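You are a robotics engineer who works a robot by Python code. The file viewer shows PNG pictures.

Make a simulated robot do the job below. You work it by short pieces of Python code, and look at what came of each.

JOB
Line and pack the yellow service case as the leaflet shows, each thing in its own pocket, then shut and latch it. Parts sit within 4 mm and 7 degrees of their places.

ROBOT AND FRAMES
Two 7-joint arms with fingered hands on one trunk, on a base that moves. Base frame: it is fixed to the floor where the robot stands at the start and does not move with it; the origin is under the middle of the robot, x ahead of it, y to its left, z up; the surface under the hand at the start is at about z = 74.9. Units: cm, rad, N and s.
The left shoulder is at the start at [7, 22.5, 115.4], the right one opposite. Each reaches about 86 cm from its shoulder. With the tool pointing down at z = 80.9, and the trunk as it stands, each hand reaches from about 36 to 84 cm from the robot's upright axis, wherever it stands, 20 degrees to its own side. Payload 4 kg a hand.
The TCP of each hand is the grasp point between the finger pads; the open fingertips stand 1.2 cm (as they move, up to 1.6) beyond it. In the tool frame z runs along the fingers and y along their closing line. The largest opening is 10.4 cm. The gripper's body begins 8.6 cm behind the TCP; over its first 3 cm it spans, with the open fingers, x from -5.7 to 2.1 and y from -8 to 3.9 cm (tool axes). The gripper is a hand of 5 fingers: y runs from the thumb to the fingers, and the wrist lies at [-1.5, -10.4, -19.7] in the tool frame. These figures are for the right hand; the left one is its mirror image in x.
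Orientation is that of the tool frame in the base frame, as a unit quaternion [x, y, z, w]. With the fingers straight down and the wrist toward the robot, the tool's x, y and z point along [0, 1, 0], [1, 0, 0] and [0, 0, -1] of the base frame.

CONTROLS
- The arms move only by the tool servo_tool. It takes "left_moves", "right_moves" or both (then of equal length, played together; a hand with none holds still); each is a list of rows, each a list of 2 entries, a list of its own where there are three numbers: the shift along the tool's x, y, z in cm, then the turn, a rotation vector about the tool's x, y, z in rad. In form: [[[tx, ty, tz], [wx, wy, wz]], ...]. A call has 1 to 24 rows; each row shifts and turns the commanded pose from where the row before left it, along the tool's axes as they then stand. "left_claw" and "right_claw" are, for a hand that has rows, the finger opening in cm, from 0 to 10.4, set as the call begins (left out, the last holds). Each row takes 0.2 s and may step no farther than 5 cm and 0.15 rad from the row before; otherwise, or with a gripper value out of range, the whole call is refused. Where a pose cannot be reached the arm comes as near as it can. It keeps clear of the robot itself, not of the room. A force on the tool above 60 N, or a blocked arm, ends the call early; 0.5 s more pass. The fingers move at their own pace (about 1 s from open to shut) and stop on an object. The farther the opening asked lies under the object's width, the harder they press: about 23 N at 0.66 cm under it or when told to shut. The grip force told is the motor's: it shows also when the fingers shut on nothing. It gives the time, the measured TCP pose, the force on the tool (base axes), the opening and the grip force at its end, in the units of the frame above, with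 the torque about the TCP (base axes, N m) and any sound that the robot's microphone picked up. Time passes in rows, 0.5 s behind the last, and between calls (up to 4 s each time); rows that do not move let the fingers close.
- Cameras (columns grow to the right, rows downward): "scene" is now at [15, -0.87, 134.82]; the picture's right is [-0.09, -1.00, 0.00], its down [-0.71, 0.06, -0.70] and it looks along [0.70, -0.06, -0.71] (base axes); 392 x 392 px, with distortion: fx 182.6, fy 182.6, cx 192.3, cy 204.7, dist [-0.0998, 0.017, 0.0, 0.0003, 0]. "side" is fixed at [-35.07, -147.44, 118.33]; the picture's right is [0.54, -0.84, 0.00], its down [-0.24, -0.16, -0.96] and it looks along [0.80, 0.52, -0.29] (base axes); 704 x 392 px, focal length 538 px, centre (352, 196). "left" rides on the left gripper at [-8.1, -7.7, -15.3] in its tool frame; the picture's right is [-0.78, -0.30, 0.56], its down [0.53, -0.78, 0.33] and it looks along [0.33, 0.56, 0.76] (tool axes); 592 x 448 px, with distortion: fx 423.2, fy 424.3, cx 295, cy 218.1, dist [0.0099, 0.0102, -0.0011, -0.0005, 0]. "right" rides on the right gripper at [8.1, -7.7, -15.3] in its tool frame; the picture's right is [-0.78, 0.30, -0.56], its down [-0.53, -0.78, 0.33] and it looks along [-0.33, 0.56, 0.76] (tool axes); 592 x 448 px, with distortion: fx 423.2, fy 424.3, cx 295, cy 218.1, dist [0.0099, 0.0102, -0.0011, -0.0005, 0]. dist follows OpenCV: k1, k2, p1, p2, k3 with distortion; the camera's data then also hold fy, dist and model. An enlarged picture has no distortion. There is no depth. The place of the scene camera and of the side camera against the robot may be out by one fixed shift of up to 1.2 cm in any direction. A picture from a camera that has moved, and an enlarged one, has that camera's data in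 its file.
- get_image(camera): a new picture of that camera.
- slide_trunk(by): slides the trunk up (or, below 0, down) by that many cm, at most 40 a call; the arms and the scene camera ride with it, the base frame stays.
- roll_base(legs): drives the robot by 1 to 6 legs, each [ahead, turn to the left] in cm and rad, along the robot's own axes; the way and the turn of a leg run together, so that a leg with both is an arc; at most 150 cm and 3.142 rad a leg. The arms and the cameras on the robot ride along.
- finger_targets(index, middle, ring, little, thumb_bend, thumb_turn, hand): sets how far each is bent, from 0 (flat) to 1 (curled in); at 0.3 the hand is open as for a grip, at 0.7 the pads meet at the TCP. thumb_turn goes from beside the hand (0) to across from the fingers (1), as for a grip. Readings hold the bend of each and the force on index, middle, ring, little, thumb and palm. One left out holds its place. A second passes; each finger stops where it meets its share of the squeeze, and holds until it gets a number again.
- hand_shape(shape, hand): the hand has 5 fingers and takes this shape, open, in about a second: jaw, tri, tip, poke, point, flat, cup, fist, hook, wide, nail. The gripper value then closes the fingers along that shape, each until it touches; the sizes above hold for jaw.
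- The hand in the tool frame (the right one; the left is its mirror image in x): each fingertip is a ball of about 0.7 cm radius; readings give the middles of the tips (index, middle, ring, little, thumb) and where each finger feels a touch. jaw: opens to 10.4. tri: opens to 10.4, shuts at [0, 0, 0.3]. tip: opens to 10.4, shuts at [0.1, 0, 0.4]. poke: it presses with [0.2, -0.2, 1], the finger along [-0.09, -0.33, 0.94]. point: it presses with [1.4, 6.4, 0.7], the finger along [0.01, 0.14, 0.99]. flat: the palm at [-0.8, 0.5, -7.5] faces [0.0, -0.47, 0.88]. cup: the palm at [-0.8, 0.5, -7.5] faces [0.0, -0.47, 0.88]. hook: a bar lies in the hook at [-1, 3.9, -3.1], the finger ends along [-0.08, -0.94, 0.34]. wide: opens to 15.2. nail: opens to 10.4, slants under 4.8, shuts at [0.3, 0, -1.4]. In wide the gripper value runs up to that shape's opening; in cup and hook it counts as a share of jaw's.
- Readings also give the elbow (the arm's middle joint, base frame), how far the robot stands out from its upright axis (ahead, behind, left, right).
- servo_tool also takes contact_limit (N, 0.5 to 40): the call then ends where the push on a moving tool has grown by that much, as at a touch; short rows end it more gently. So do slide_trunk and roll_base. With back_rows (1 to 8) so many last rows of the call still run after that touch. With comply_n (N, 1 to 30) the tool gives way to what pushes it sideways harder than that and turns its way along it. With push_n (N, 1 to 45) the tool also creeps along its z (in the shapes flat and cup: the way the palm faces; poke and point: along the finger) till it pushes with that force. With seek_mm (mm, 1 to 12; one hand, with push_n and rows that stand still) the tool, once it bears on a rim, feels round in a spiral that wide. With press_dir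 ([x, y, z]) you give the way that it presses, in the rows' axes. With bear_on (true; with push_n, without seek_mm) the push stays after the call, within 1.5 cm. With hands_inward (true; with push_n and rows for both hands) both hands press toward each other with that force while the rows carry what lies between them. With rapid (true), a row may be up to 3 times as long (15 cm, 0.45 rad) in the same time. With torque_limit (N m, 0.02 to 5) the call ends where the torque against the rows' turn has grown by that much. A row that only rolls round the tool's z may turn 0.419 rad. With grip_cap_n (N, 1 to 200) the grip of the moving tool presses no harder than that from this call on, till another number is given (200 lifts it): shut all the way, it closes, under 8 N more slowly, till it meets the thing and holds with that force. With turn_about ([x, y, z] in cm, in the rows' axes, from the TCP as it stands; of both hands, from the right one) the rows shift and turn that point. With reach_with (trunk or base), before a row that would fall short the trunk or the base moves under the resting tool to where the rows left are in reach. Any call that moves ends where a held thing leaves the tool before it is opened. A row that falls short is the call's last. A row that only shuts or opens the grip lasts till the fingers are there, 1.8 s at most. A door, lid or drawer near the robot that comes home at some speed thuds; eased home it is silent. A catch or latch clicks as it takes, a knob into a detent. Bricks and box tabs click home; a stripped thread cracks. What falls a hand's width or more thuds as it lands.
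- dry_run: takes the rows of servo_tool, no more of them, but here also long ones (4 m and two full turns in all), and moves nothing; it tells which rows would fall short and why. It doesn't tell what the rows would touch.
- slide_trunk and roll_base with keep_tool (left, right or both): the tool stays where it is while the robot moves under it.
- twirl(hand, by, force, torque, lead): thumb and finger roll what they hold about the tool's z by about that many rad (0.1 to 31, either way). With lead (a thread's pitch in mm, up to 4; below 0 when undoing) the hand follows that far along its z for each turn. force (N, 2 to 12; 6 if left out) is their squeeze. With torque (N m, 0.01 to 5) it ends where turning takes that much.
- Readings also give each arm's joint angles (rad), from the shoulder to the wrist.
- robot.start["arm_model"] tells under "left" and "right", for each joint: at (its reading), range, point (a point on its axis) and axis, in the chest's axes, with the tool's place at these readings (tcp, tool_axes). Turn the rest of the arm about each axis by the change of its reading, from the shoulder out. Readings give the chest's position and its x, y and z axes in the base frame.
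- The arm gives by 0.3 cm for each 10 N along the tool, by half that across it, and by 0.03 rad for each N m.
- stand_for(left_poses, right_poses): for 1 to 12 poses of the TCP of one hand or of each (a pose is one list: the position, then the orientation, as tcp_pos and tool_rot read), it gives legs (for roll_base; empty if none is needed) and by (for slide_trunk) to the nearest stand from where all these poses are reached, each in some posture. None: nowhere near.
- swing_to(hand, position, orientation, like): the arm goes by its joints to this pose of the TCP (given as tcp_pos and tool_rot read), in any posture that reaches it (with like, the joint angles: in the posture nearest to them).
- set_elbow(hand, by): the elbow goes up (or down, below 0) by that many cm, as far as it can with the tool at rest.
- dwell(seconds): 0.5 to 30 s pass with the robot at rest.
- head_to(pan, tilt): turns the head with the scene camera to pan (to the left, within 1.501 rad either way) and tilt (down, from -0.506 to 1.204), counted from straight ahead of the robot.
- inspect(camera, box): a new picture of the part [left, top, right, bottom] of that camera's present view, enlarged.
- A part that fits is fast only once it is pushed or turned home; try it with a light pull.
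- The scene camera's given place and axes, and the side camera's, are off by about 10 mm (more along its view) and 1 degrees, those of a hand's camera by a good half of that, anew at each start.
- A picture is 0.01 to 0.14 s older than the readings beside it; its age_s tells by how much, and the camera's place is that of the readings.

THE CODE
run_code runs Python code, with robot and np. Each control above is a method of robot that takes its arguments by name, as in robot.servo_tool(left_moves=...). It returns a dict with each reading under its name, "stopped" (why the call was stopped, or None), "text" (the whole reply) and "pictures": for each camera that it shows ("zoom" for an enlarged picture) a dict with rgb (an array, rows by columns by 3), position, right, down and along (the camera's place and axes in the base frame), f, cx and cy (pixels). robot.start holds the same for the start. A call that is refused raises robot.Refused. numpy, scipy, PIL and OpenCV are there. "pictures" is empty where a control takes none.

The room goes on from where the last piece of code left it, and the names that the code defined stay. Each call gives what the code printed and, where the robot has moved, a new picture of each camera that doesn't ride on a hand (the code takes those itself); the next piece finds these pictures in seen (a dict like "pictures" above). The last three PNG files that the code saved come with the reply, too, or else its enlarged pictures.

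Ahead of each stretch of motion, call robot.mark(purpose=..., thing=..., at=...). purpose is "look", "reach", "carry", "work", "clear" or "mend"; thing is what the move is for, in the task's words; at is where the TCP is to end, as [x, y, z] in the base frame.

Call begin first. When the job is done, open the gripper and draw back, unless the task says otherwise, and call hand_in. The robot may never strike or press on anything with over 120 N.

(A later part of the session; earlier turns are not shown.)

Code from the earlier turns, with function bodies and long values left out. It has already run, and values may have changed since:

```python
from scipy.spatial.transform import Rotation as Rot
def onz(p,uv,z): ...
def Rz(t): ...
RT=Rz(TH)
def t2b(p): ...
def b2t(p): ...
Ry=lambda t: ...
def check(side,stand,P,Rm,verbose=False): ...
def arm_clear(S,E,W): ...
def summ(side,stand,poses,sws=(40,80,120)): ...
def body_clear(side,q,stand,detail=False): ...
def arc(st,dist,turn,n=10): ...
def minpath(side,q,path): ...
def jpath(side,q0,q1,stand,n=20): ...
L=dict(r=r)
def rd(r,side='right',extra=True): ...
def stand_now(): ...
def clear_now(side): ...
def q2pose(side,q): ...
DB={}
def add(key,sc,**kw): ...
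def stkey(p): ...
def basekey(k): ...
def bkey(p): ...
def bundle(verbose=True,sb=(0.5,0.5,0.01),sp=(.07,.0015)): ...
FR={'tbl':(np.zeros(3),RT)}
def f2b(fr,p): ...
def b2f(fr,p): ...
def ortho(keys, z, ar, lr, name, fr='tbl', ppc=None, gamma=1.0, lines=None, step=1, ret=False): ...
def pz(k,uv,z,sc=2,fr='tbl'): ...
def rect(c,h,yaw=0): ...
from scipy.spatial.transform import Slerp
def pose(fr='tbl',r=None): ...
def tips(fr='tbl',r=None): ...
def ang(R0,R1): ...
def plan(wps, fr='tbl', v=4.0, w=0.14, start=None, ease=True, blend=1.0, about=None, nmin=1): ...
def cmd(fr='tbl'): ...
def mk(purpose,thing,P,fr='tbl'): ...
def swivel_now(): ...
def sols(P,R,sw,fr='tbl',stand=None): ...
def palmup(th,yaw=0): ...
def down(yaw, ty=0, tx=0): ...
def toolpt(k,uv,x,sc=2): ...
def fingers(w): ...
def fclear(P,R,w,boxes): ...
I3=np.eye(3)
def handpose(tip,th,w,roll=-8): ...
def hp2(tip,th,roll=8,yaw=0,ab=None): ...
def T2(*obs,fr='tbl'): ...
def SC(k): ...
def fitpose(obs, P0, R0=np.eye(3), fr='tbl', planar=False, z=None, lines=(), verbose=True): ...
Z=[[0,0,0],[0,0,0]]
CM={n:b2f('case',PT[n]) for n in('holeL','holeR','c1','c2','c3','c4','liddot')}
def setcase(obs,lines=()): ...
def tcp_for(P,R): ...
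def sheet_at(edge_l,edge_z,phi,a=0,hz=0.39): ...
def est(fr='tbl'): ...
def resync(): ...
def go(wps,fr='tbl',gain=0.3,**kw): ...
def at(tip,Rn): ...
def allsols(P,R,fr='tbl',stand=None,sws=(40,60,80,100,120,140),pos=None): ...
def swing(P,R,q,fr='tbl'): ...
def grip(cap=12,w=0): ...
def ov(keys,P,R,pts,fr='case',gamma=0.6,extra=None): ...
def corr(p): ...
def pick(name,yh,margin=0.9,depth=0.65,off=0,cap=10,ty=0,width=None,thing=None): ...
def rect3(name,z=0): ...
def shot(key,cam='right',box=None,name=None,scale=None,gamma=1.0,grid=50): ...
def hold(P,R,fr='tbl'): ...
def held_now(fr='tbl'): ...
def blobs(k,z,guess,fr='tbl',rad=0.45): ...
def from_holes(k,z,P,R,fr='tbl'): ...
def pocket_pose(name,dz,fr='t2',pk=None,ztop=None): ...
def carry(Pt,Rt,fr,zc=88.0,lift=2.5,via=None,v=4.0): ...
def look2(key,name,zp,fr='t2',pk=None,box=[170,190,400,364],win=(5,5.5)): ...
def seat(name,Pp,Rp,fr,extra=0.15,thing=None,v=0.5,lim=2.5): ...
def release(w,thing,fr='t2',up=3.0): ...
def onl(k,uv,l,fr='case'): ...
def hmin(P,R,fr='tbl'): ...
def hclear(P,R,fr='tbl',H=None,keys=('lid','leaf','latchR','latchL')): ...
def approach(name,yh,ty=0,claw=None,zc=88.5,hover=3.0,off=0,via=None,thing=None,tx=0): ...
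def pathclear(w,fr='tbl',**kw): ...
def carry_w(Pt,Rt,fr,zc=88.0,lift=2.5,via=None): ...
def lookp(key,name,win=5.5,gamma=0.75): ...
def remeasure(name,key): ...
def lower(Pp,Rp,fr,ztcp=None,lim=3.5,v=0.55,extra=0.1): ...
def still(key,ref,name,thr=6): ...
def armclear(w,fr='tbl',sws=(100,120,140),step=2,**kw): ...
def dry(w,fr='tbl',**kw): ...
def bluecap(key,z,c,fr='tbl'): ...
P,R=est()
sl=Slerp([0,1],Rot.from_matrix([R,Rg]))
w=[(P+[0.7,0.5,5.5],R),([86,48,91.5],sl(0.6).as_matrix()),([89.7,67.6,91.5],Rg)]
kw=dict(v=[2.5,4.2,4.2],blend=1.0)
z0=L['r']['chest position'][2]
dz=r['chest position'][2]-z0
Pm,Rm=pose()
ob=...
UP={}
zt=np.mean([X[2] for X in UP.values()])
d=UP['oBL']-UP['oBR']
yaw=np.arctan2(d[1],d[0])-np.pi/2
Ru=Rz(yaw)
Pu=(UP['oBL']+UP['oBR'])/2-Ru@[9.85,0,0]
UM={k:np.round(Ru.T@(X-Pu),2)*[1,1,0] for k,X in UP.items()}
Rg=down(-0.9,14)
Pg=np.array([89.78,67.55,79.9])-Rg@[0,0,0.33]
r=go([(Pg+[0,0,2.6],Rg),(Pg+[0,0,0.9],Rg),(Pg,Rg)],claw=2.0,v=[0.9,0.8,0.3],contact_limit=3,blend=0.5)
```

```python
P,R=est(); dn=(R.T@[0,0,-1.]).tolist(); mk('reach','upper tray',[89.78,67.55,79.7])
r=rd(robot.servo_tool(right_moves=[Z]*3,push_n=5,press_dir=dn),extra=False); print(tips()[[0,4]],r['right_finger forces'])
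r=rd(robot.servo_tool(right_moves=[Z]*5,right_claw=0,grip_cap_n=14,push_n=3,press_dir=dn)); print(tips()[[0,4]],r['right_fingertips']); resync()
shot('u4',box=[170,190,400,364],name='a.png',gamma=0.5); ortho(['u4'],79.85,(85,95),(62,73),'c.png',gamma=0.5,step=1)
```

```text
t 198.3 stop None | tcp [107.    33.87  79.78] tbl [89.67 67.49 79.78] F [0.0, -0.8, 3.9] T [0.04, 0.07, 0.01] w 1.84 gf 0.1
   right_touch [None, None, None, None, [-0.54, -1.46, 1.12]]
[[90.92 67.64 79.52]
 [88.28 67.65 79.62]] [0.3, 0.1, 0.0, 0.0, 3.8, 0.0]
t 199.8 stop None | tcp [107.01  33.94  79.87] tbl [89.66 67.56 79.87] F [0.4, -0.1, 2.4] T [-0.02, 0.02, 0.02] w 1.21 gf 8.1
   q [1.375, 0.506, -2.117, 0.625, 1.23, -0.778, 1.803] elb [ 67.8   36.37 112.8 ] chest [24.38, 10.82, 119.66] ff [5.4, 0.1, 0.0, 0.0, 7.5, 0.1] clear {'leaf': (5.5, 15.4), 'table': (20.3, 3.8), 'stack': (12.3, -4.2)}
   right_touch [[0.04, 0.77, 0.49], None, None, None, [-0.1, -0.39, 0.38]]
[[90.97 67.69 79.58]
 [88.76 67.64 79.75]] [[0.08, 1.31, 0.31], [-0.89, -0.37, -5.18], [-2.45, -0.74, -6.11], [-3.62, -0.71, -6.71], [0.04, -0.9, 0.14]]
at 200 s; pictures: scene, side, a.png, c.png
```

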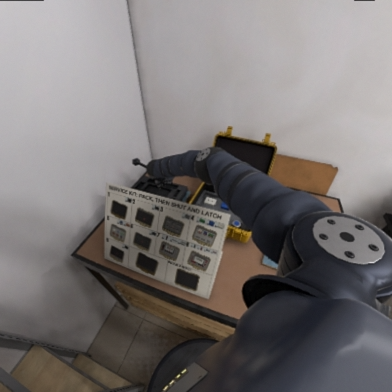

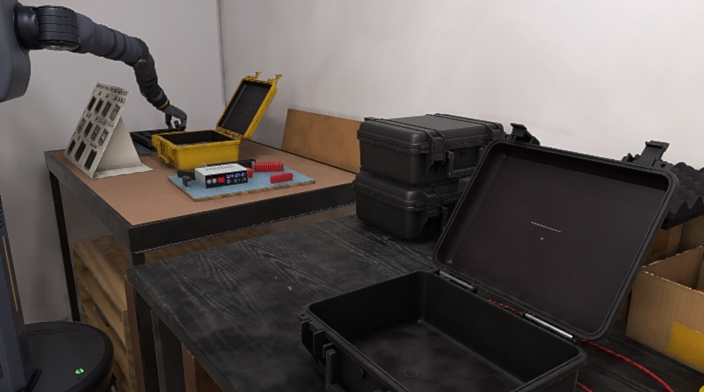

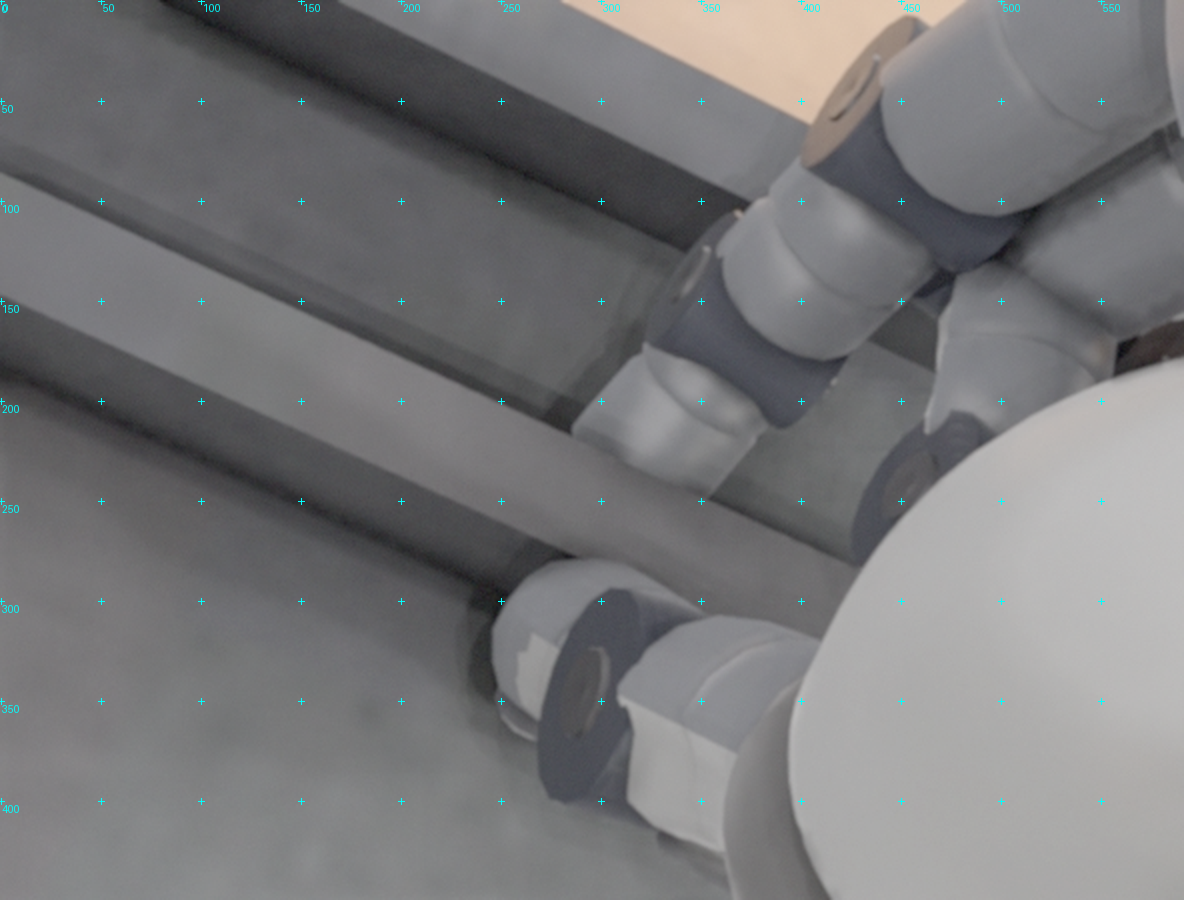

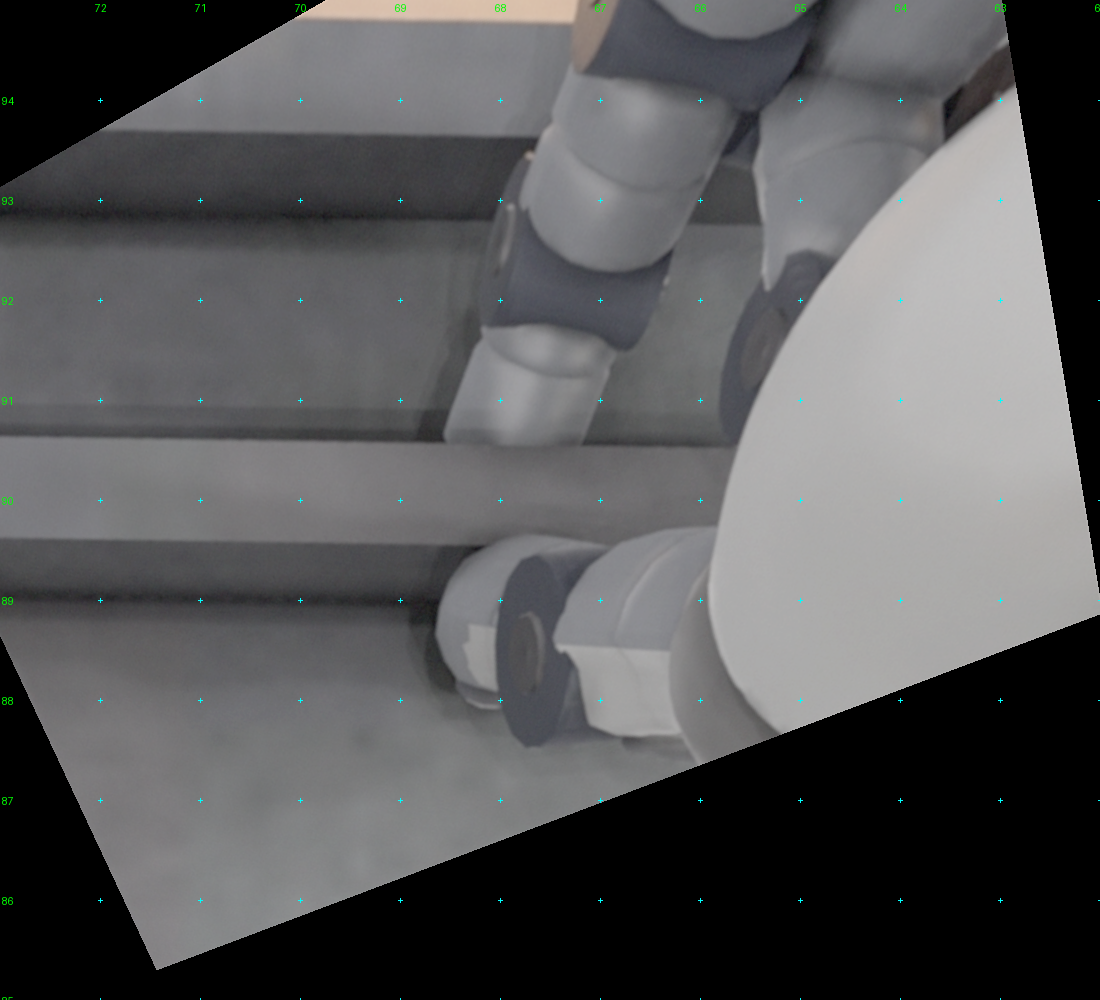

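```python
P,R=est(); Pu2=Pu+[0.22,0,0]; Pu2[2]=79.88; hold(Pu2,Rz(np.radians(-0.8)))
mk('carry','upper tray',[90.4,33.6,81.0])
r=go([(P+[0,0,2.5],R)],v=0.5,pre=1,ease=True); print(r['right_fingertips'])
shot('u5',name='a.png',gamma=0.5); shot('u5d','side',box=[120,100,210,150],name='b.png',gamma=0.6); shot('u5s','scene',box=[125,150,200,225],name='c.png',gamma=0.55)
```

```text
t 201.6 stop None | tcp [107.03  33.93  82.27] tbl [89.68 67.55 82.27] F [0.7, 0.3, -0.1] T [-0.02, -0.02, 0.02] w 1.15 gf 6.4
   q [1.436, 0.552, -2.115, 0.721, 1.203, -0.824, 1.826] elb [ 68.78  35.45 114.7 ] chest [24.43, 10.82, 119.66] ff [4.3, 0.0, 0.1, 0.0, 3.9, 0.0] clear {'leaf': (7.4, 15.1), 'table': (22.7, 6.2), 'stack': (14.7, -1.8)}
   right_touch [[-0.07, 0.76, 0.38], None, None, None, [-0.02, -0.17, 0.18]]
   rows 7 tbl [89.68 67.55 82.27] err [ 0.02 -0.   -0.1 ] rot err [-0.08 -0.08 -0.08]
[[0.08, 1.31, 0.31], [-0.81, -0.34, -5.94], [-2.54, -0.32, -6.63], [-3.71, -0.54, -6.94], [-0.02, -0.79, 0.22]]
at 202 s; pictures: scene, side, a.png, b.png, c.png
```

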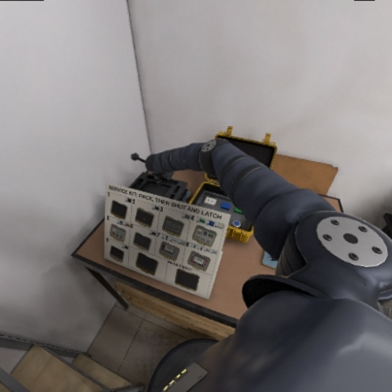

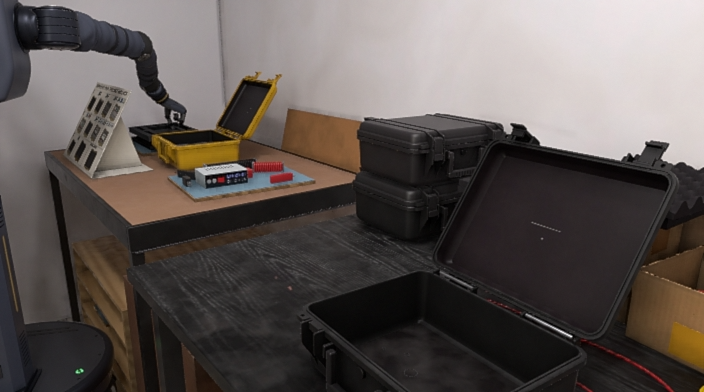

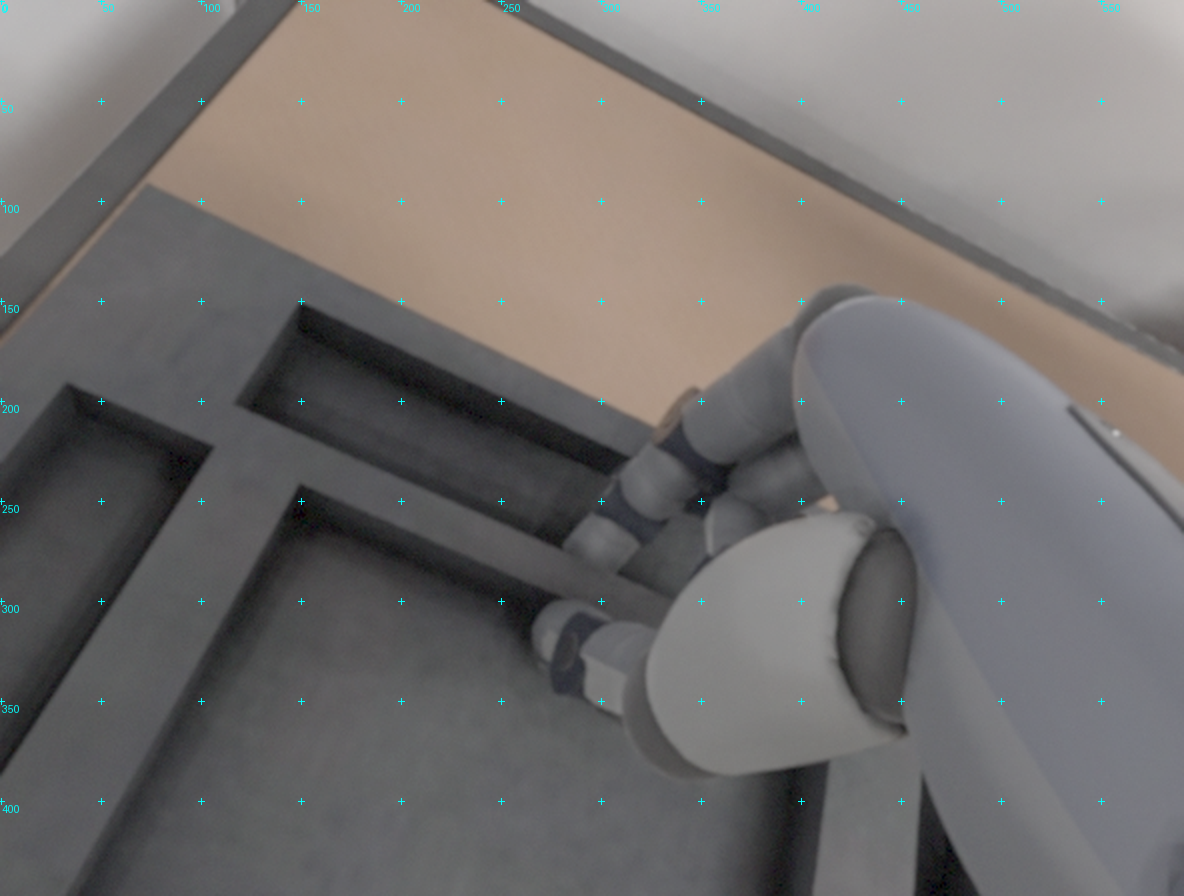

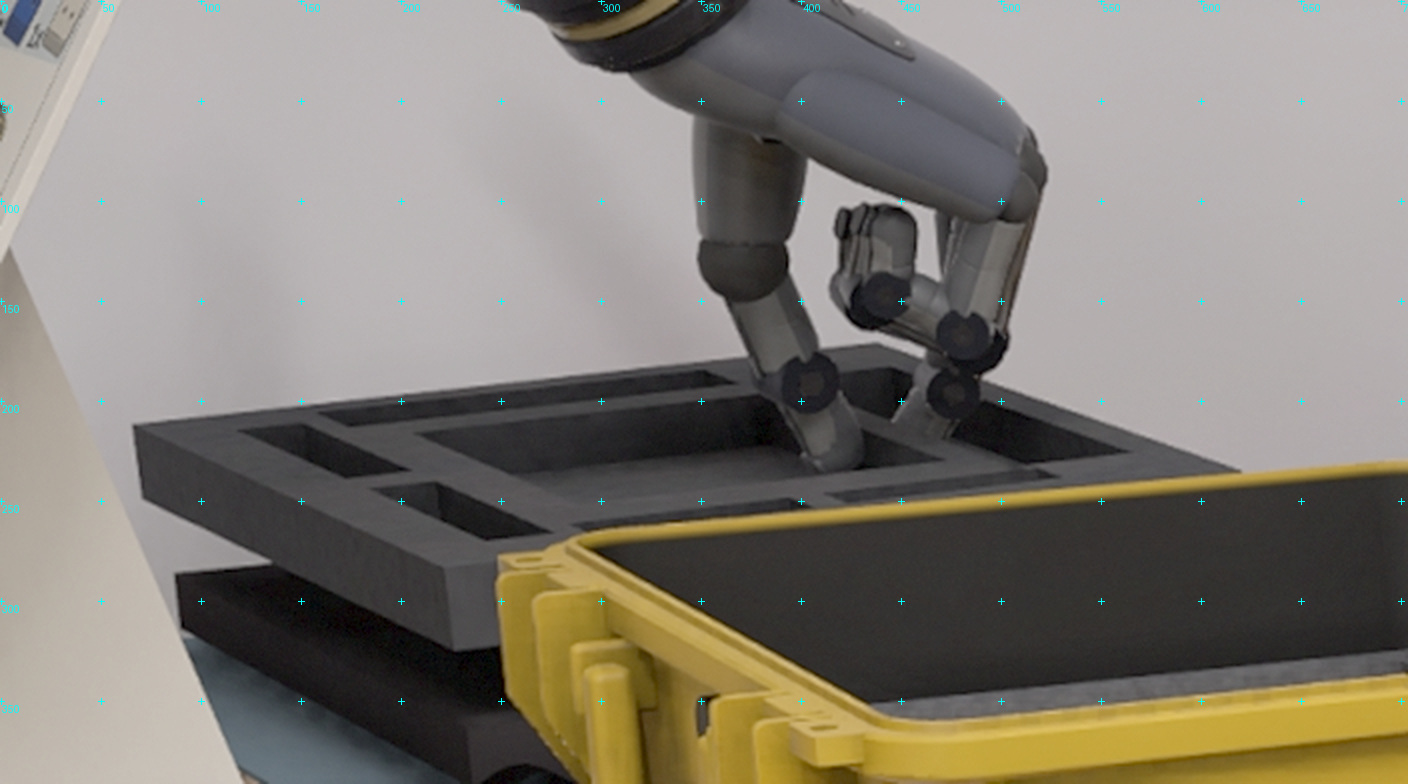

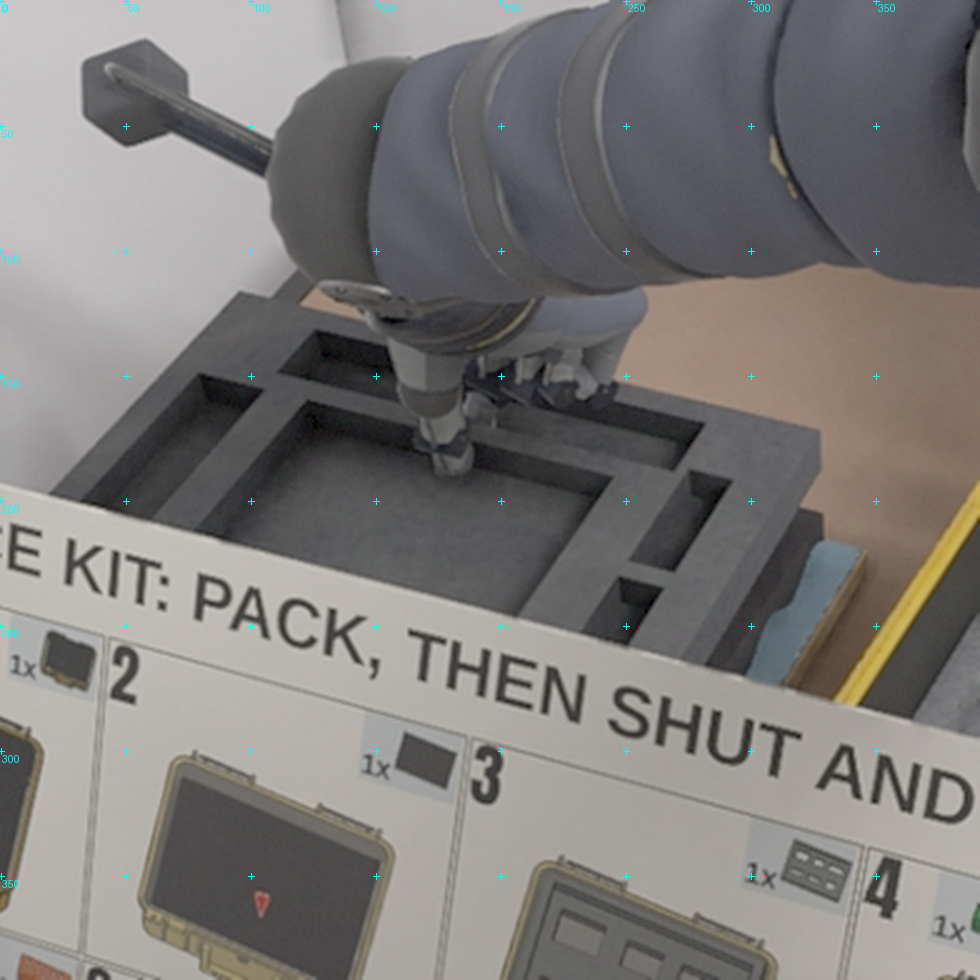

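```python
UM['oFL']=np.array([-9.85,12.85,0]);UM['oFR']=np.array([-9.85,-12.85,0])
obs=[('u5',(147,183),'oBL'),('u5',(300,303),'fBL'),('u5',(235,404),'fFL'),('u5',(67,382),'lBL'),('u5',(213,446),'lBR'),('u5',(300,484),'pBL'),
('u5s',(241,291),'oBL'),('u5s',(820,430),'oBR'),('u5s',(704,422),'fBR'),('u5s',(613,478),'pBR'),('u5s',(200,373),'lBL'),('u5s',(309,400),'pBL'),('u5s',(733,481),'u1BR'),
('u5d',(133,425),'oFL'),('u5d',(446,567),'oFR'),('u5d',(877,343),'oBL')]
P5,R5=fitpose([(k,uv,UM[n]) for k,uv,n in obs],np.array([84.9,67.8,82.]))
hold(P5,R5); print(L['held'])
shot('u6',name='a.png',gamma=0.5); shot('u6d','side',box=[120,100,210,150],name='b.png',gamma=0.6)
```

```text
fit [84.96 67.72 82.12] rot [ 0.4  -1.01  0.13] res [ 0.53 -0.25 -0.19  0.24  0.45  0.29  1.07  1.19 -0.09  1.11  0.39 -1.22 -1.09 -0.45 -1.29 -0.02 -0.6   0.24 -1.13 -1.12 -0.78 -0.29 -1.31 -0.69 -0.7  -0.68
  0.4  -0.69  0.05  0.63  0.15  0.53]
(array([ 0.03, -4.71,  0.25]), array([[ 0.02,  0.97,  0.23],
       [ 1.  , -0.02, -0.02],
       [-0.02,  0.23, -0.97]]))
at 202 s; pictures: a.png, b.png
```

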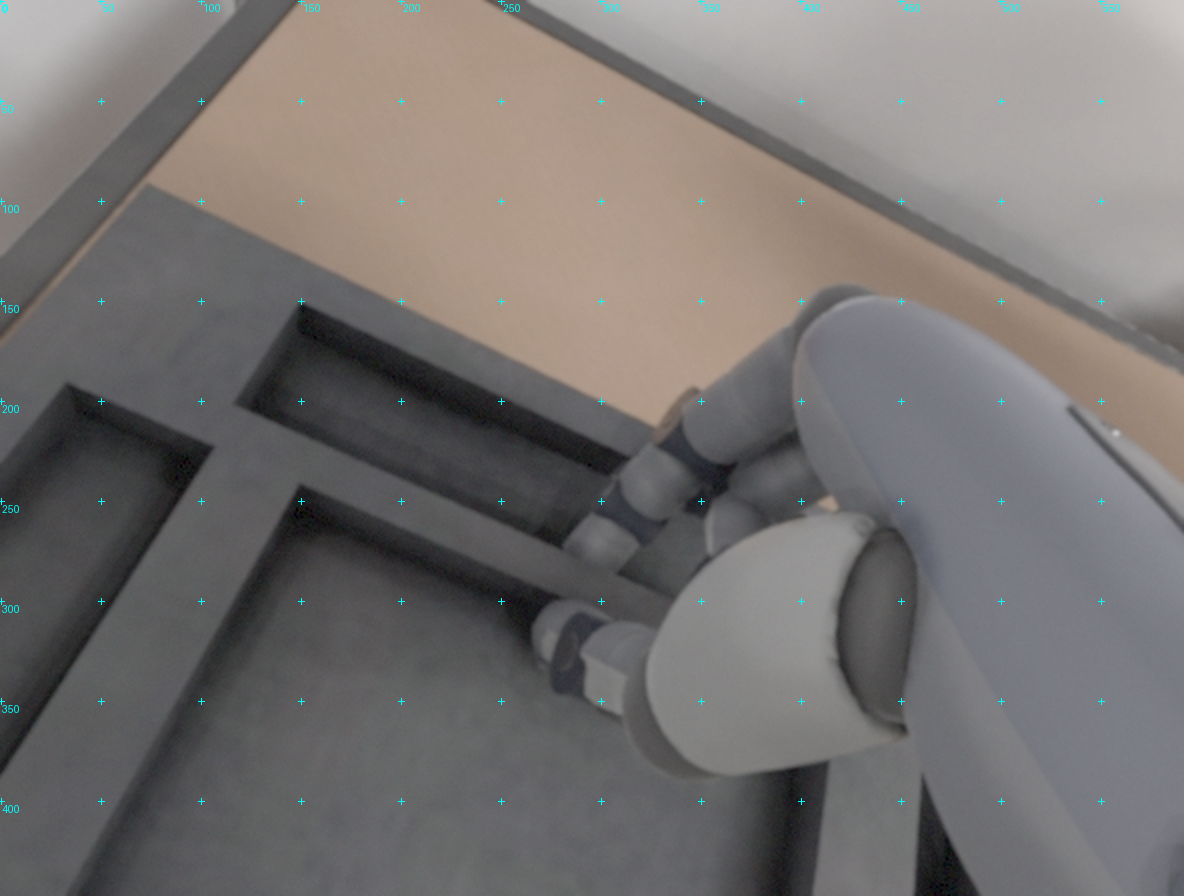

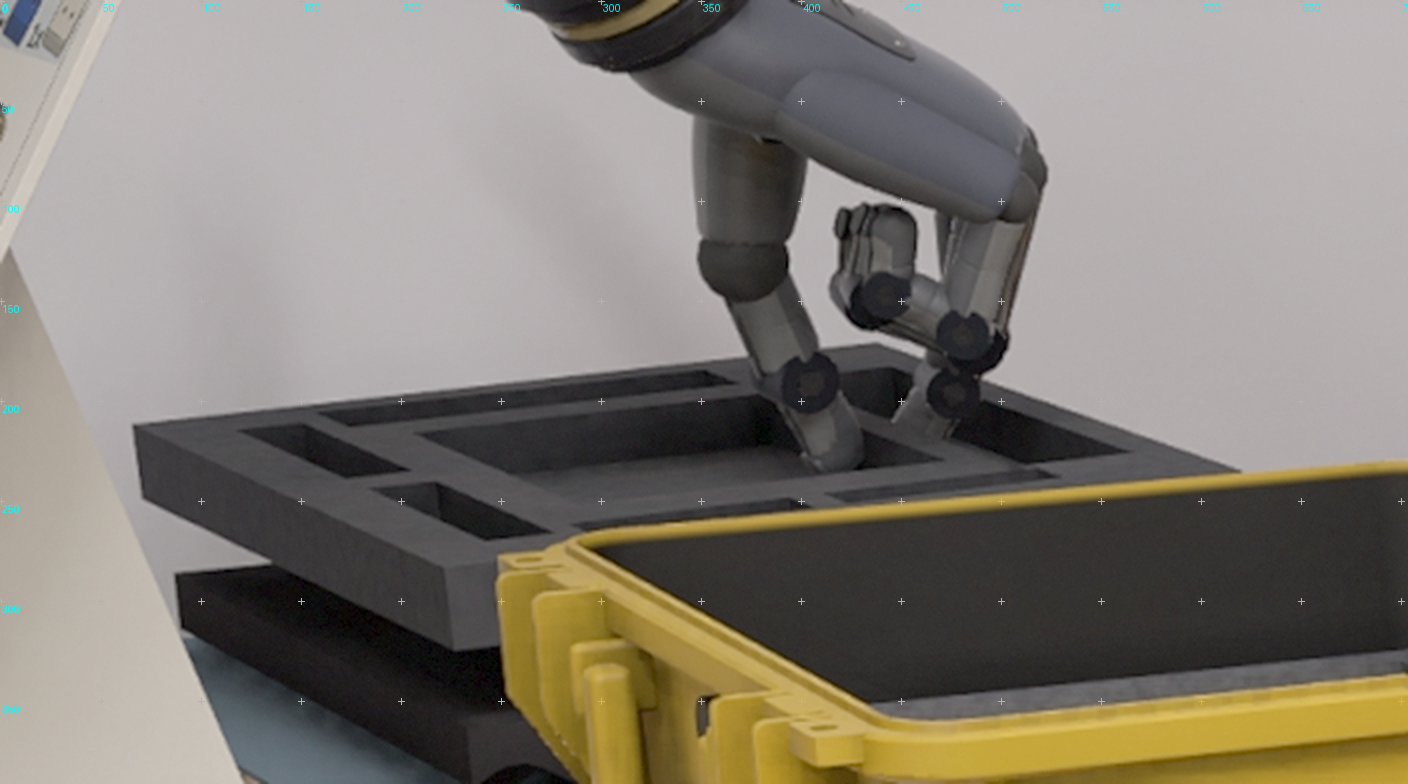

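```python
P,R=est(); Pt,Rt=tcp_for(np.array([0,0,86.4]),I3); Pe=b2t(f2b('case',Pt)); Re=RT.T@FR['case'][1]@Rt; sl=Slerp([0,1],Rot.from_matrix([R,Re]))
w=[(P+[0,-0.3,2.0],R),([89.8,63.5,87.3],sl(0.15).as_matrix()),([Pe[0],Pe[1]+4,87.3],sl(0.95).as_matrix()),(Pe,Re)]; kw=dict(v=[0.9,1.6,2.4,1.3],blend=1.5)
print(pathclear(w,**kw)); armclear(w,sws=(40,60,80,100,120),step=4,**kw)
r=go(w,**kw); print(swivel_now())
shot('u7',name='a.png',gamma=0.5); shot('u7d','side',box=[135,100,255,168],name='b.png',gamma=0.6); shot('u7s','scene',box=[170,155,270,255],name='c.png',gamma=0.55)
```

```text
(21, {'lid': (3.7, 1), 'leaf': (14.6, 7), 'latchR': (17.4, 5), 'latchL': (17.2, 5)})
   ([90.0, 68.0, 82.0], {40: (-3.2, 1.36), 60: (-0.1, 1.5), 80: (2.9, 1.63), 100: (5.8, 1.74), 120: (7.4, 1.82)})
   ([90.0, 66.0, 85.0], {40: (-3.0, 1.34), 60: (0.7, 1.5), 80: (4.4, 1.65), 100: (7.9, 1.78), 120: (10.2, 1.88)})
   ([90.0, 59.0, 87.0], {40: (-0.7, 1.3), 60: (3.4, 1.51), 80: (7.6, 1.7), 100: (11.2, 1.88), 120: (12.2, 2.02)})
   ([90.0, 50.0, 87.0], {40: (2.7, 1.24), 60: (6.2, 1.49), 80: (9.6, 1.71), 100: (12.1, 1.92), 120: (12.4, 2.12)})
   ([90.0, 40.0, 87.0], {40: (5.5, 1.15), 60: (8.3, 1.41), 80: (10.5, 1.66), 100: (11.9, 1.9), 120: (12.5, 2.14)})
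   ([90.0, 34.0, 87.0], {40: (8.1, 1.06), 60: (10.1, 1.33), 80: (11.4, 1.59), 100: (12.0, 1.84), 120: (12.3, 2.11)})
   ([90.0, 33.0, 87.0], {40: (8.3, 1.05), 60: (10.2, 1.32), 80: (11.5, 1.58), 100: (12.1, 1.84), 120: (12.3, 2.11)})
t 206.2 stop None | tcp [96.    1.55 86.37] tbl [90.03 33.35 86.37] F [0.2, 0.1, -1.1] T [0.01, -0.03, 0.0] w 1.08 gf 6.6
   q [1.616, 1.676, -2.066, 1.874, 0.684, -0.993, 1.927] elb [ 72.67   0.83 118.71] chest [24.43, 10.81, 119.62] ff [5.6, 0.1, 0.0, 0.0, 4.9, 0.0] clear {'lid': (22.9, 3.7), 'case': (18.6, 1.8)}
   right_touch [[0.01, 0.79, 0.4], None, None, None, [0.06, -0.2, 0.24]]
   rows 21 tbl [90.03 33.35 86.37] err [ 0.03 -0.09 -0.17] rot err [-0.13  0.15 -0.07]
(106.54738465616059, 41.1496054722875)
at 206 s; pictures: scene, side, a.png, b.png, c.png
```

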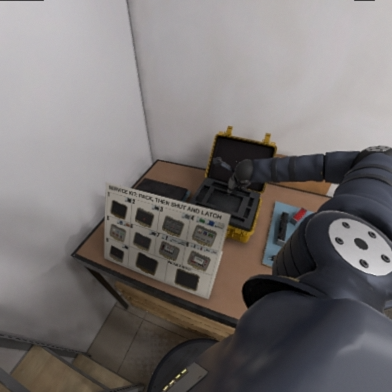

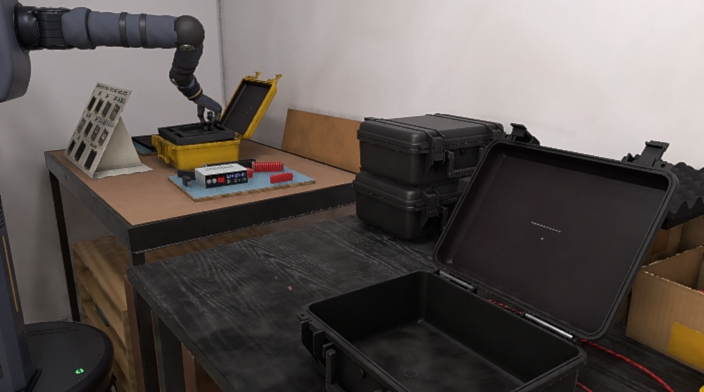

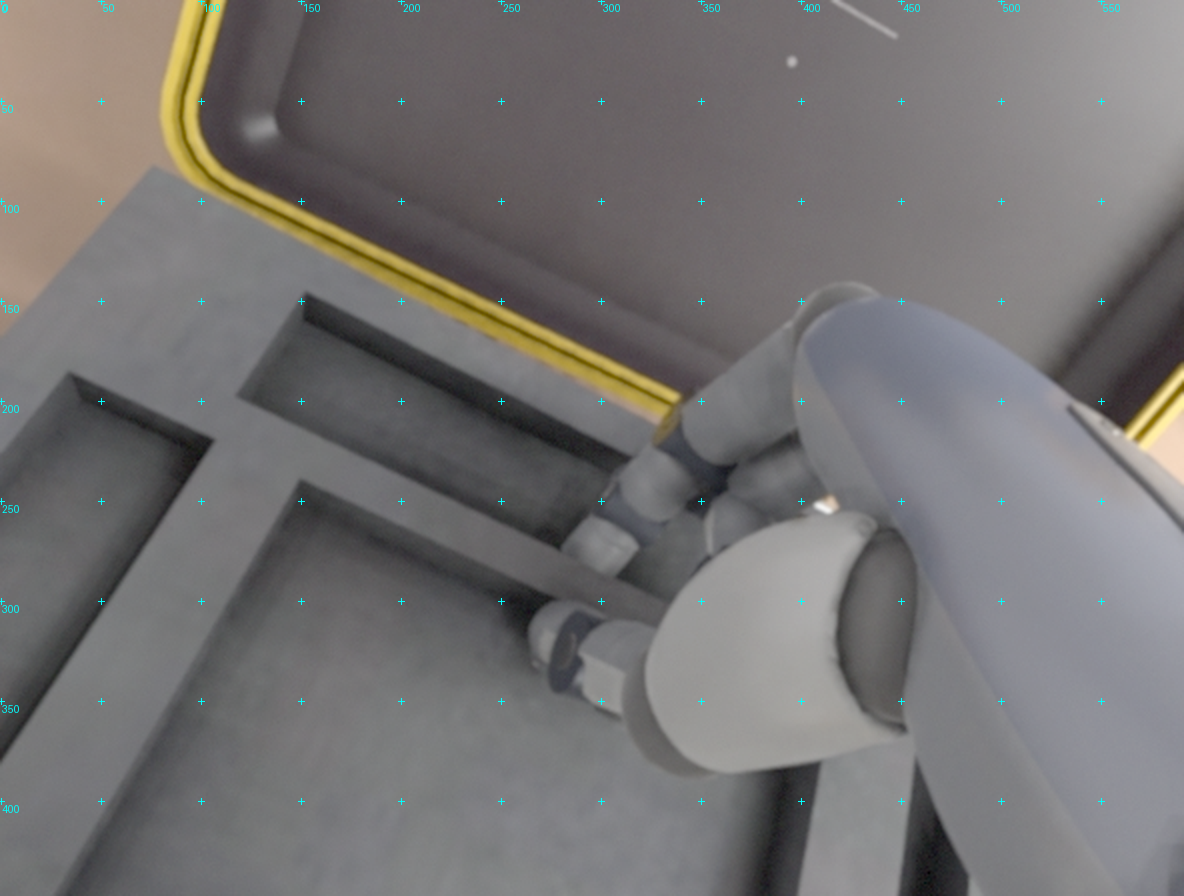

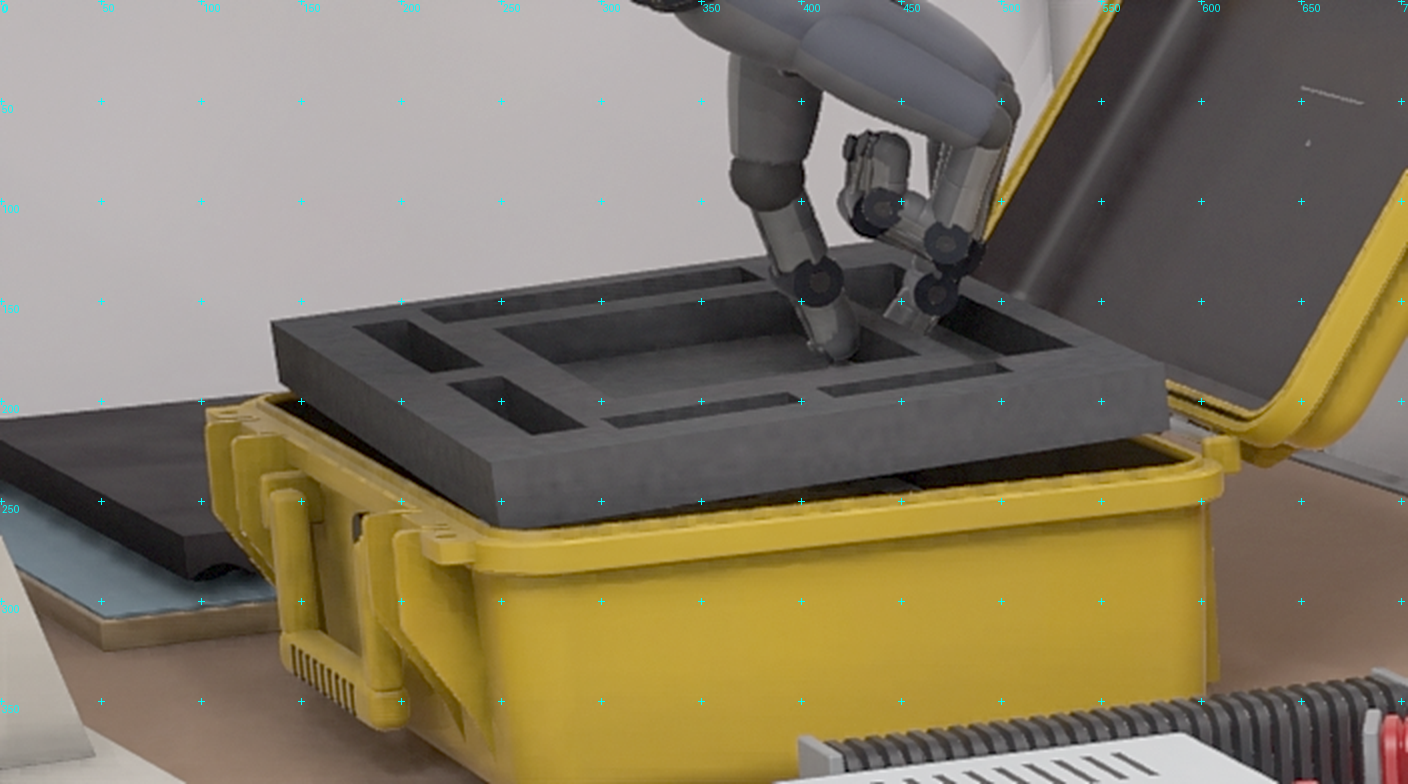

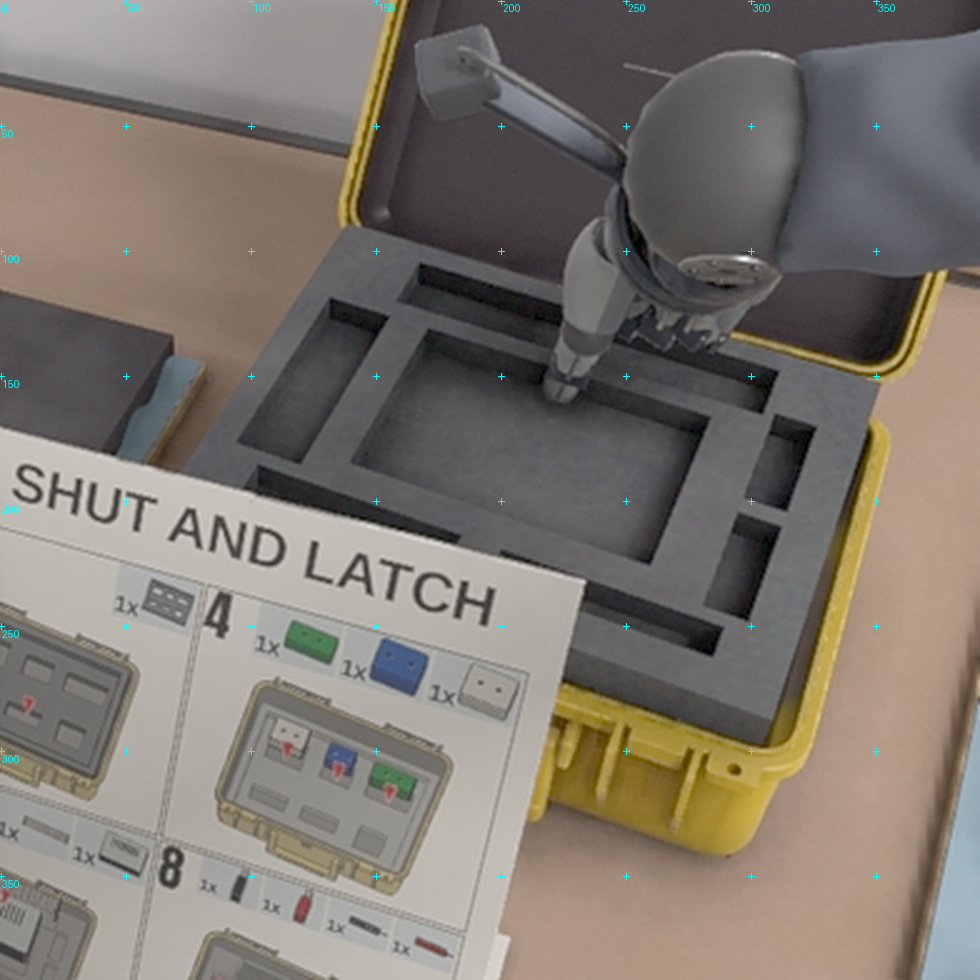

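```python
UM['oFRb']=np.array([-9.85,-12.85,-2.0]);UM['oBRb']=np.array([9.85,-12.85,-2.0])
obs=[('u7',(153,165),'oBL'),('u7',(305,291),'fBL'),('u7',(236,396),'fFL'),('u7',(70,371),'lBL'),('u7',(214,439),'lBR'),('u7',(300,479),'pBL'),
('u7s',(346,226),'oBL'),('u7s',(881,383),'oBR'),('u7s',(778,371),'fBR'),('u7s',(711,417),'pBR'),('u7s',(329,298),'lBL'),('u7s',(427,329),'pBL'),('u7s',(816,426),'u1BR'),('u7s',(771,720),'oFR'),
('u7d',(271,322),'oFL'),('u7d',(491,461),'oFR'),('u7d',(1165,363),'oBR'),('u7d',(1169,429),'oBRb')]
P7,R7=fitpose([(k,uv,UM[n]) for k,uv,n in obs],np.array([0,0,86.]),fr='case')
print(T2(('u7s',(735,769)),('u7d',(444,530)),fr='case'),CM['holeR'], T2(('u7',(792,61)),('u7d',(1308,143)),fr='case'),CM['liddot'], pz('u7d',(226,412),83.3,2,'case'))
for n in ['oFL','oFR','oBL','oBR']: print(n,P7+R7@(UM[n]+[0,0,-2]))
hold(P7,R7,'case'); print(est('case'))
# tray's own front pockets
def ontray(k,uv,P,R,fr='case'):
    q=corr(DB[k]); s=SC(k); A=b2f(fr,onz(q,(uv[0]/s-.5,uv[1]/s-.5),80)); O=b2f(fr,q['position']); a=R.T@(A-P);o=R.T@(O-P); t=-o[2]/(a[2]-o[2]); return o+t*(a-o)
for n,uv in {'pFL':(352,461),'pFR':(652,563),'lFL':(238,441),'lFR':(305,463),'u2FL':(705,604),'u2FR':(750,619),'q2BR':(724,628),'q2FR':(712,655),'q2BL':(501,551),'q1BL':(258,465),'q1BR':(462,535),'fFR':(765,413)}.items(): UM[n]=np.round(ontray('u7s',uv,P7,R7),2); print(n,UM[n])
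```

```text
fit [-0.11  0.12 86.11] rot [ 0.96 -3.17 -1.35] res [ 0.53 -0.53 -0.14  1.11  0.62  0.61 -0.04  1.21 -0.6   1.4   0.17 -0.64  0.29 -1.76 -0.51 -0.53 -0.4  -0.88 -1.13 -1.02  0.34 -0.58  0.05 -1.17 -0.08 -0.51
 -1.43 -1.37  0.89 -0.52  0.06  0.39 -0.79  0.12  0.76  0.35]
(array([-11.59, -11.98,  83.45]), [0.03, 0.03]) [-11.55 -11.82  83.26] (array([19.69,  0.06, 90.79]), [0.04, 0.04]) [19.63  0.07 90.79] [-11.64  11.87  83.3 ]
oFL [-9.54 13.23 83.8 ]
oFR [-10.13 -12.46  83.35]
oBL [10.13 12.76 84.88]
oBR [  9.53 -12.93  84.44]
(array([ 4.72, -0.2 , 86.49]), array([[ 0.02,  1.  , -0.02],
       [ 0.97, -0.02,  0.23],
       [ 0.23, -0.02, -0.97]]))
pFL [-4.57  6.41  0.  ]
pFR [-4.5  -6.77  0.  ]
lFL [-5.61 11.32  0.  ]
lFR [-5.54  8.18  0.  ]
u2FL [-5.63 -9.27  0.  ]
u2FR [ -5.6  -11.07   0.  ]
q2BR [ -6.47 -10.27   0.  ]
q2FR [ -7.95 -10.2    0.  ]
q2BL [-6.54 -1.04  0.  ]
q1BL [-6.51  9.94  0.  ]
q1BR [-6.42  0.7   0.  ]
fFR [ 5.78 -8.76  0.  ]
at 206 s; pictures: none, as the robot has not moved
```

```python
Rq=Ry(np.radians(0.5)); c=np.array([0,0.0,0])
A=tcp_for(c+[0,0,86.1],Rq); B=tcp_for(c+[0,0,84.9],Rq); C=tcp_for(c+[0,0,80.85],Rq); print(A[0],C[0])
mk('carry','upper tray',C[0],'case')
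r=go([A,B,C],fr='case',v=[0.4,0.45,0.7],w=0.035,contact_limit=2.5,blend=0.4); print(held_now('case')[0])
shot('u8',name='a.png',gamma=0.5); shot('u8d','side',box=[135,100,255,168],name='b.png',gamma=0.6); shot('u8s','scene',box=[170,155,270,255],name='c.png',gamma=0.55)
```

```text
[ 4.85 -0.2  86.17] [ 4.85 -0.2  80.92]
t 209.8 stop stopped in row 12 (right hand): the force on the tool changed by as much as was asked; the commanded pose now lies on the row's line, as far along as the tool got | tcp [96.41  1.46 80.91] tbl [90.45 33.4  80.91] F [0.2, 0.4, 0.2] T [0.0, 0.0, 0.01] w 0.89 gf 6.3
   q [1.517, 1.574, -2.131, 1.735, 0.705, -0.827, 1.984] elb [ 73.83   3.88 118.44] chest [24.4, 10.81, 119.62] ff [4.7, 0.0, 0.1, 0.0, 5.1, 0.0] clear {'lid': (18.8, 0.5), 'table': (22.3, 4.6), 'case': (13.8, -3.9)}
   right_touch [[0.12, 0.64, 0.38], None, None, None, [0.05, -0.22, 0.19]]
   rows 12 case [ 5.15 -0.18 80.91] err [ 0.3   0.01 -0.01] rot err [-0.07 -0.17 -0.06]
[ 0.3   0.02 80.83]
at 210 s; pictures: scene, side, a.png, b.png, c.png
```

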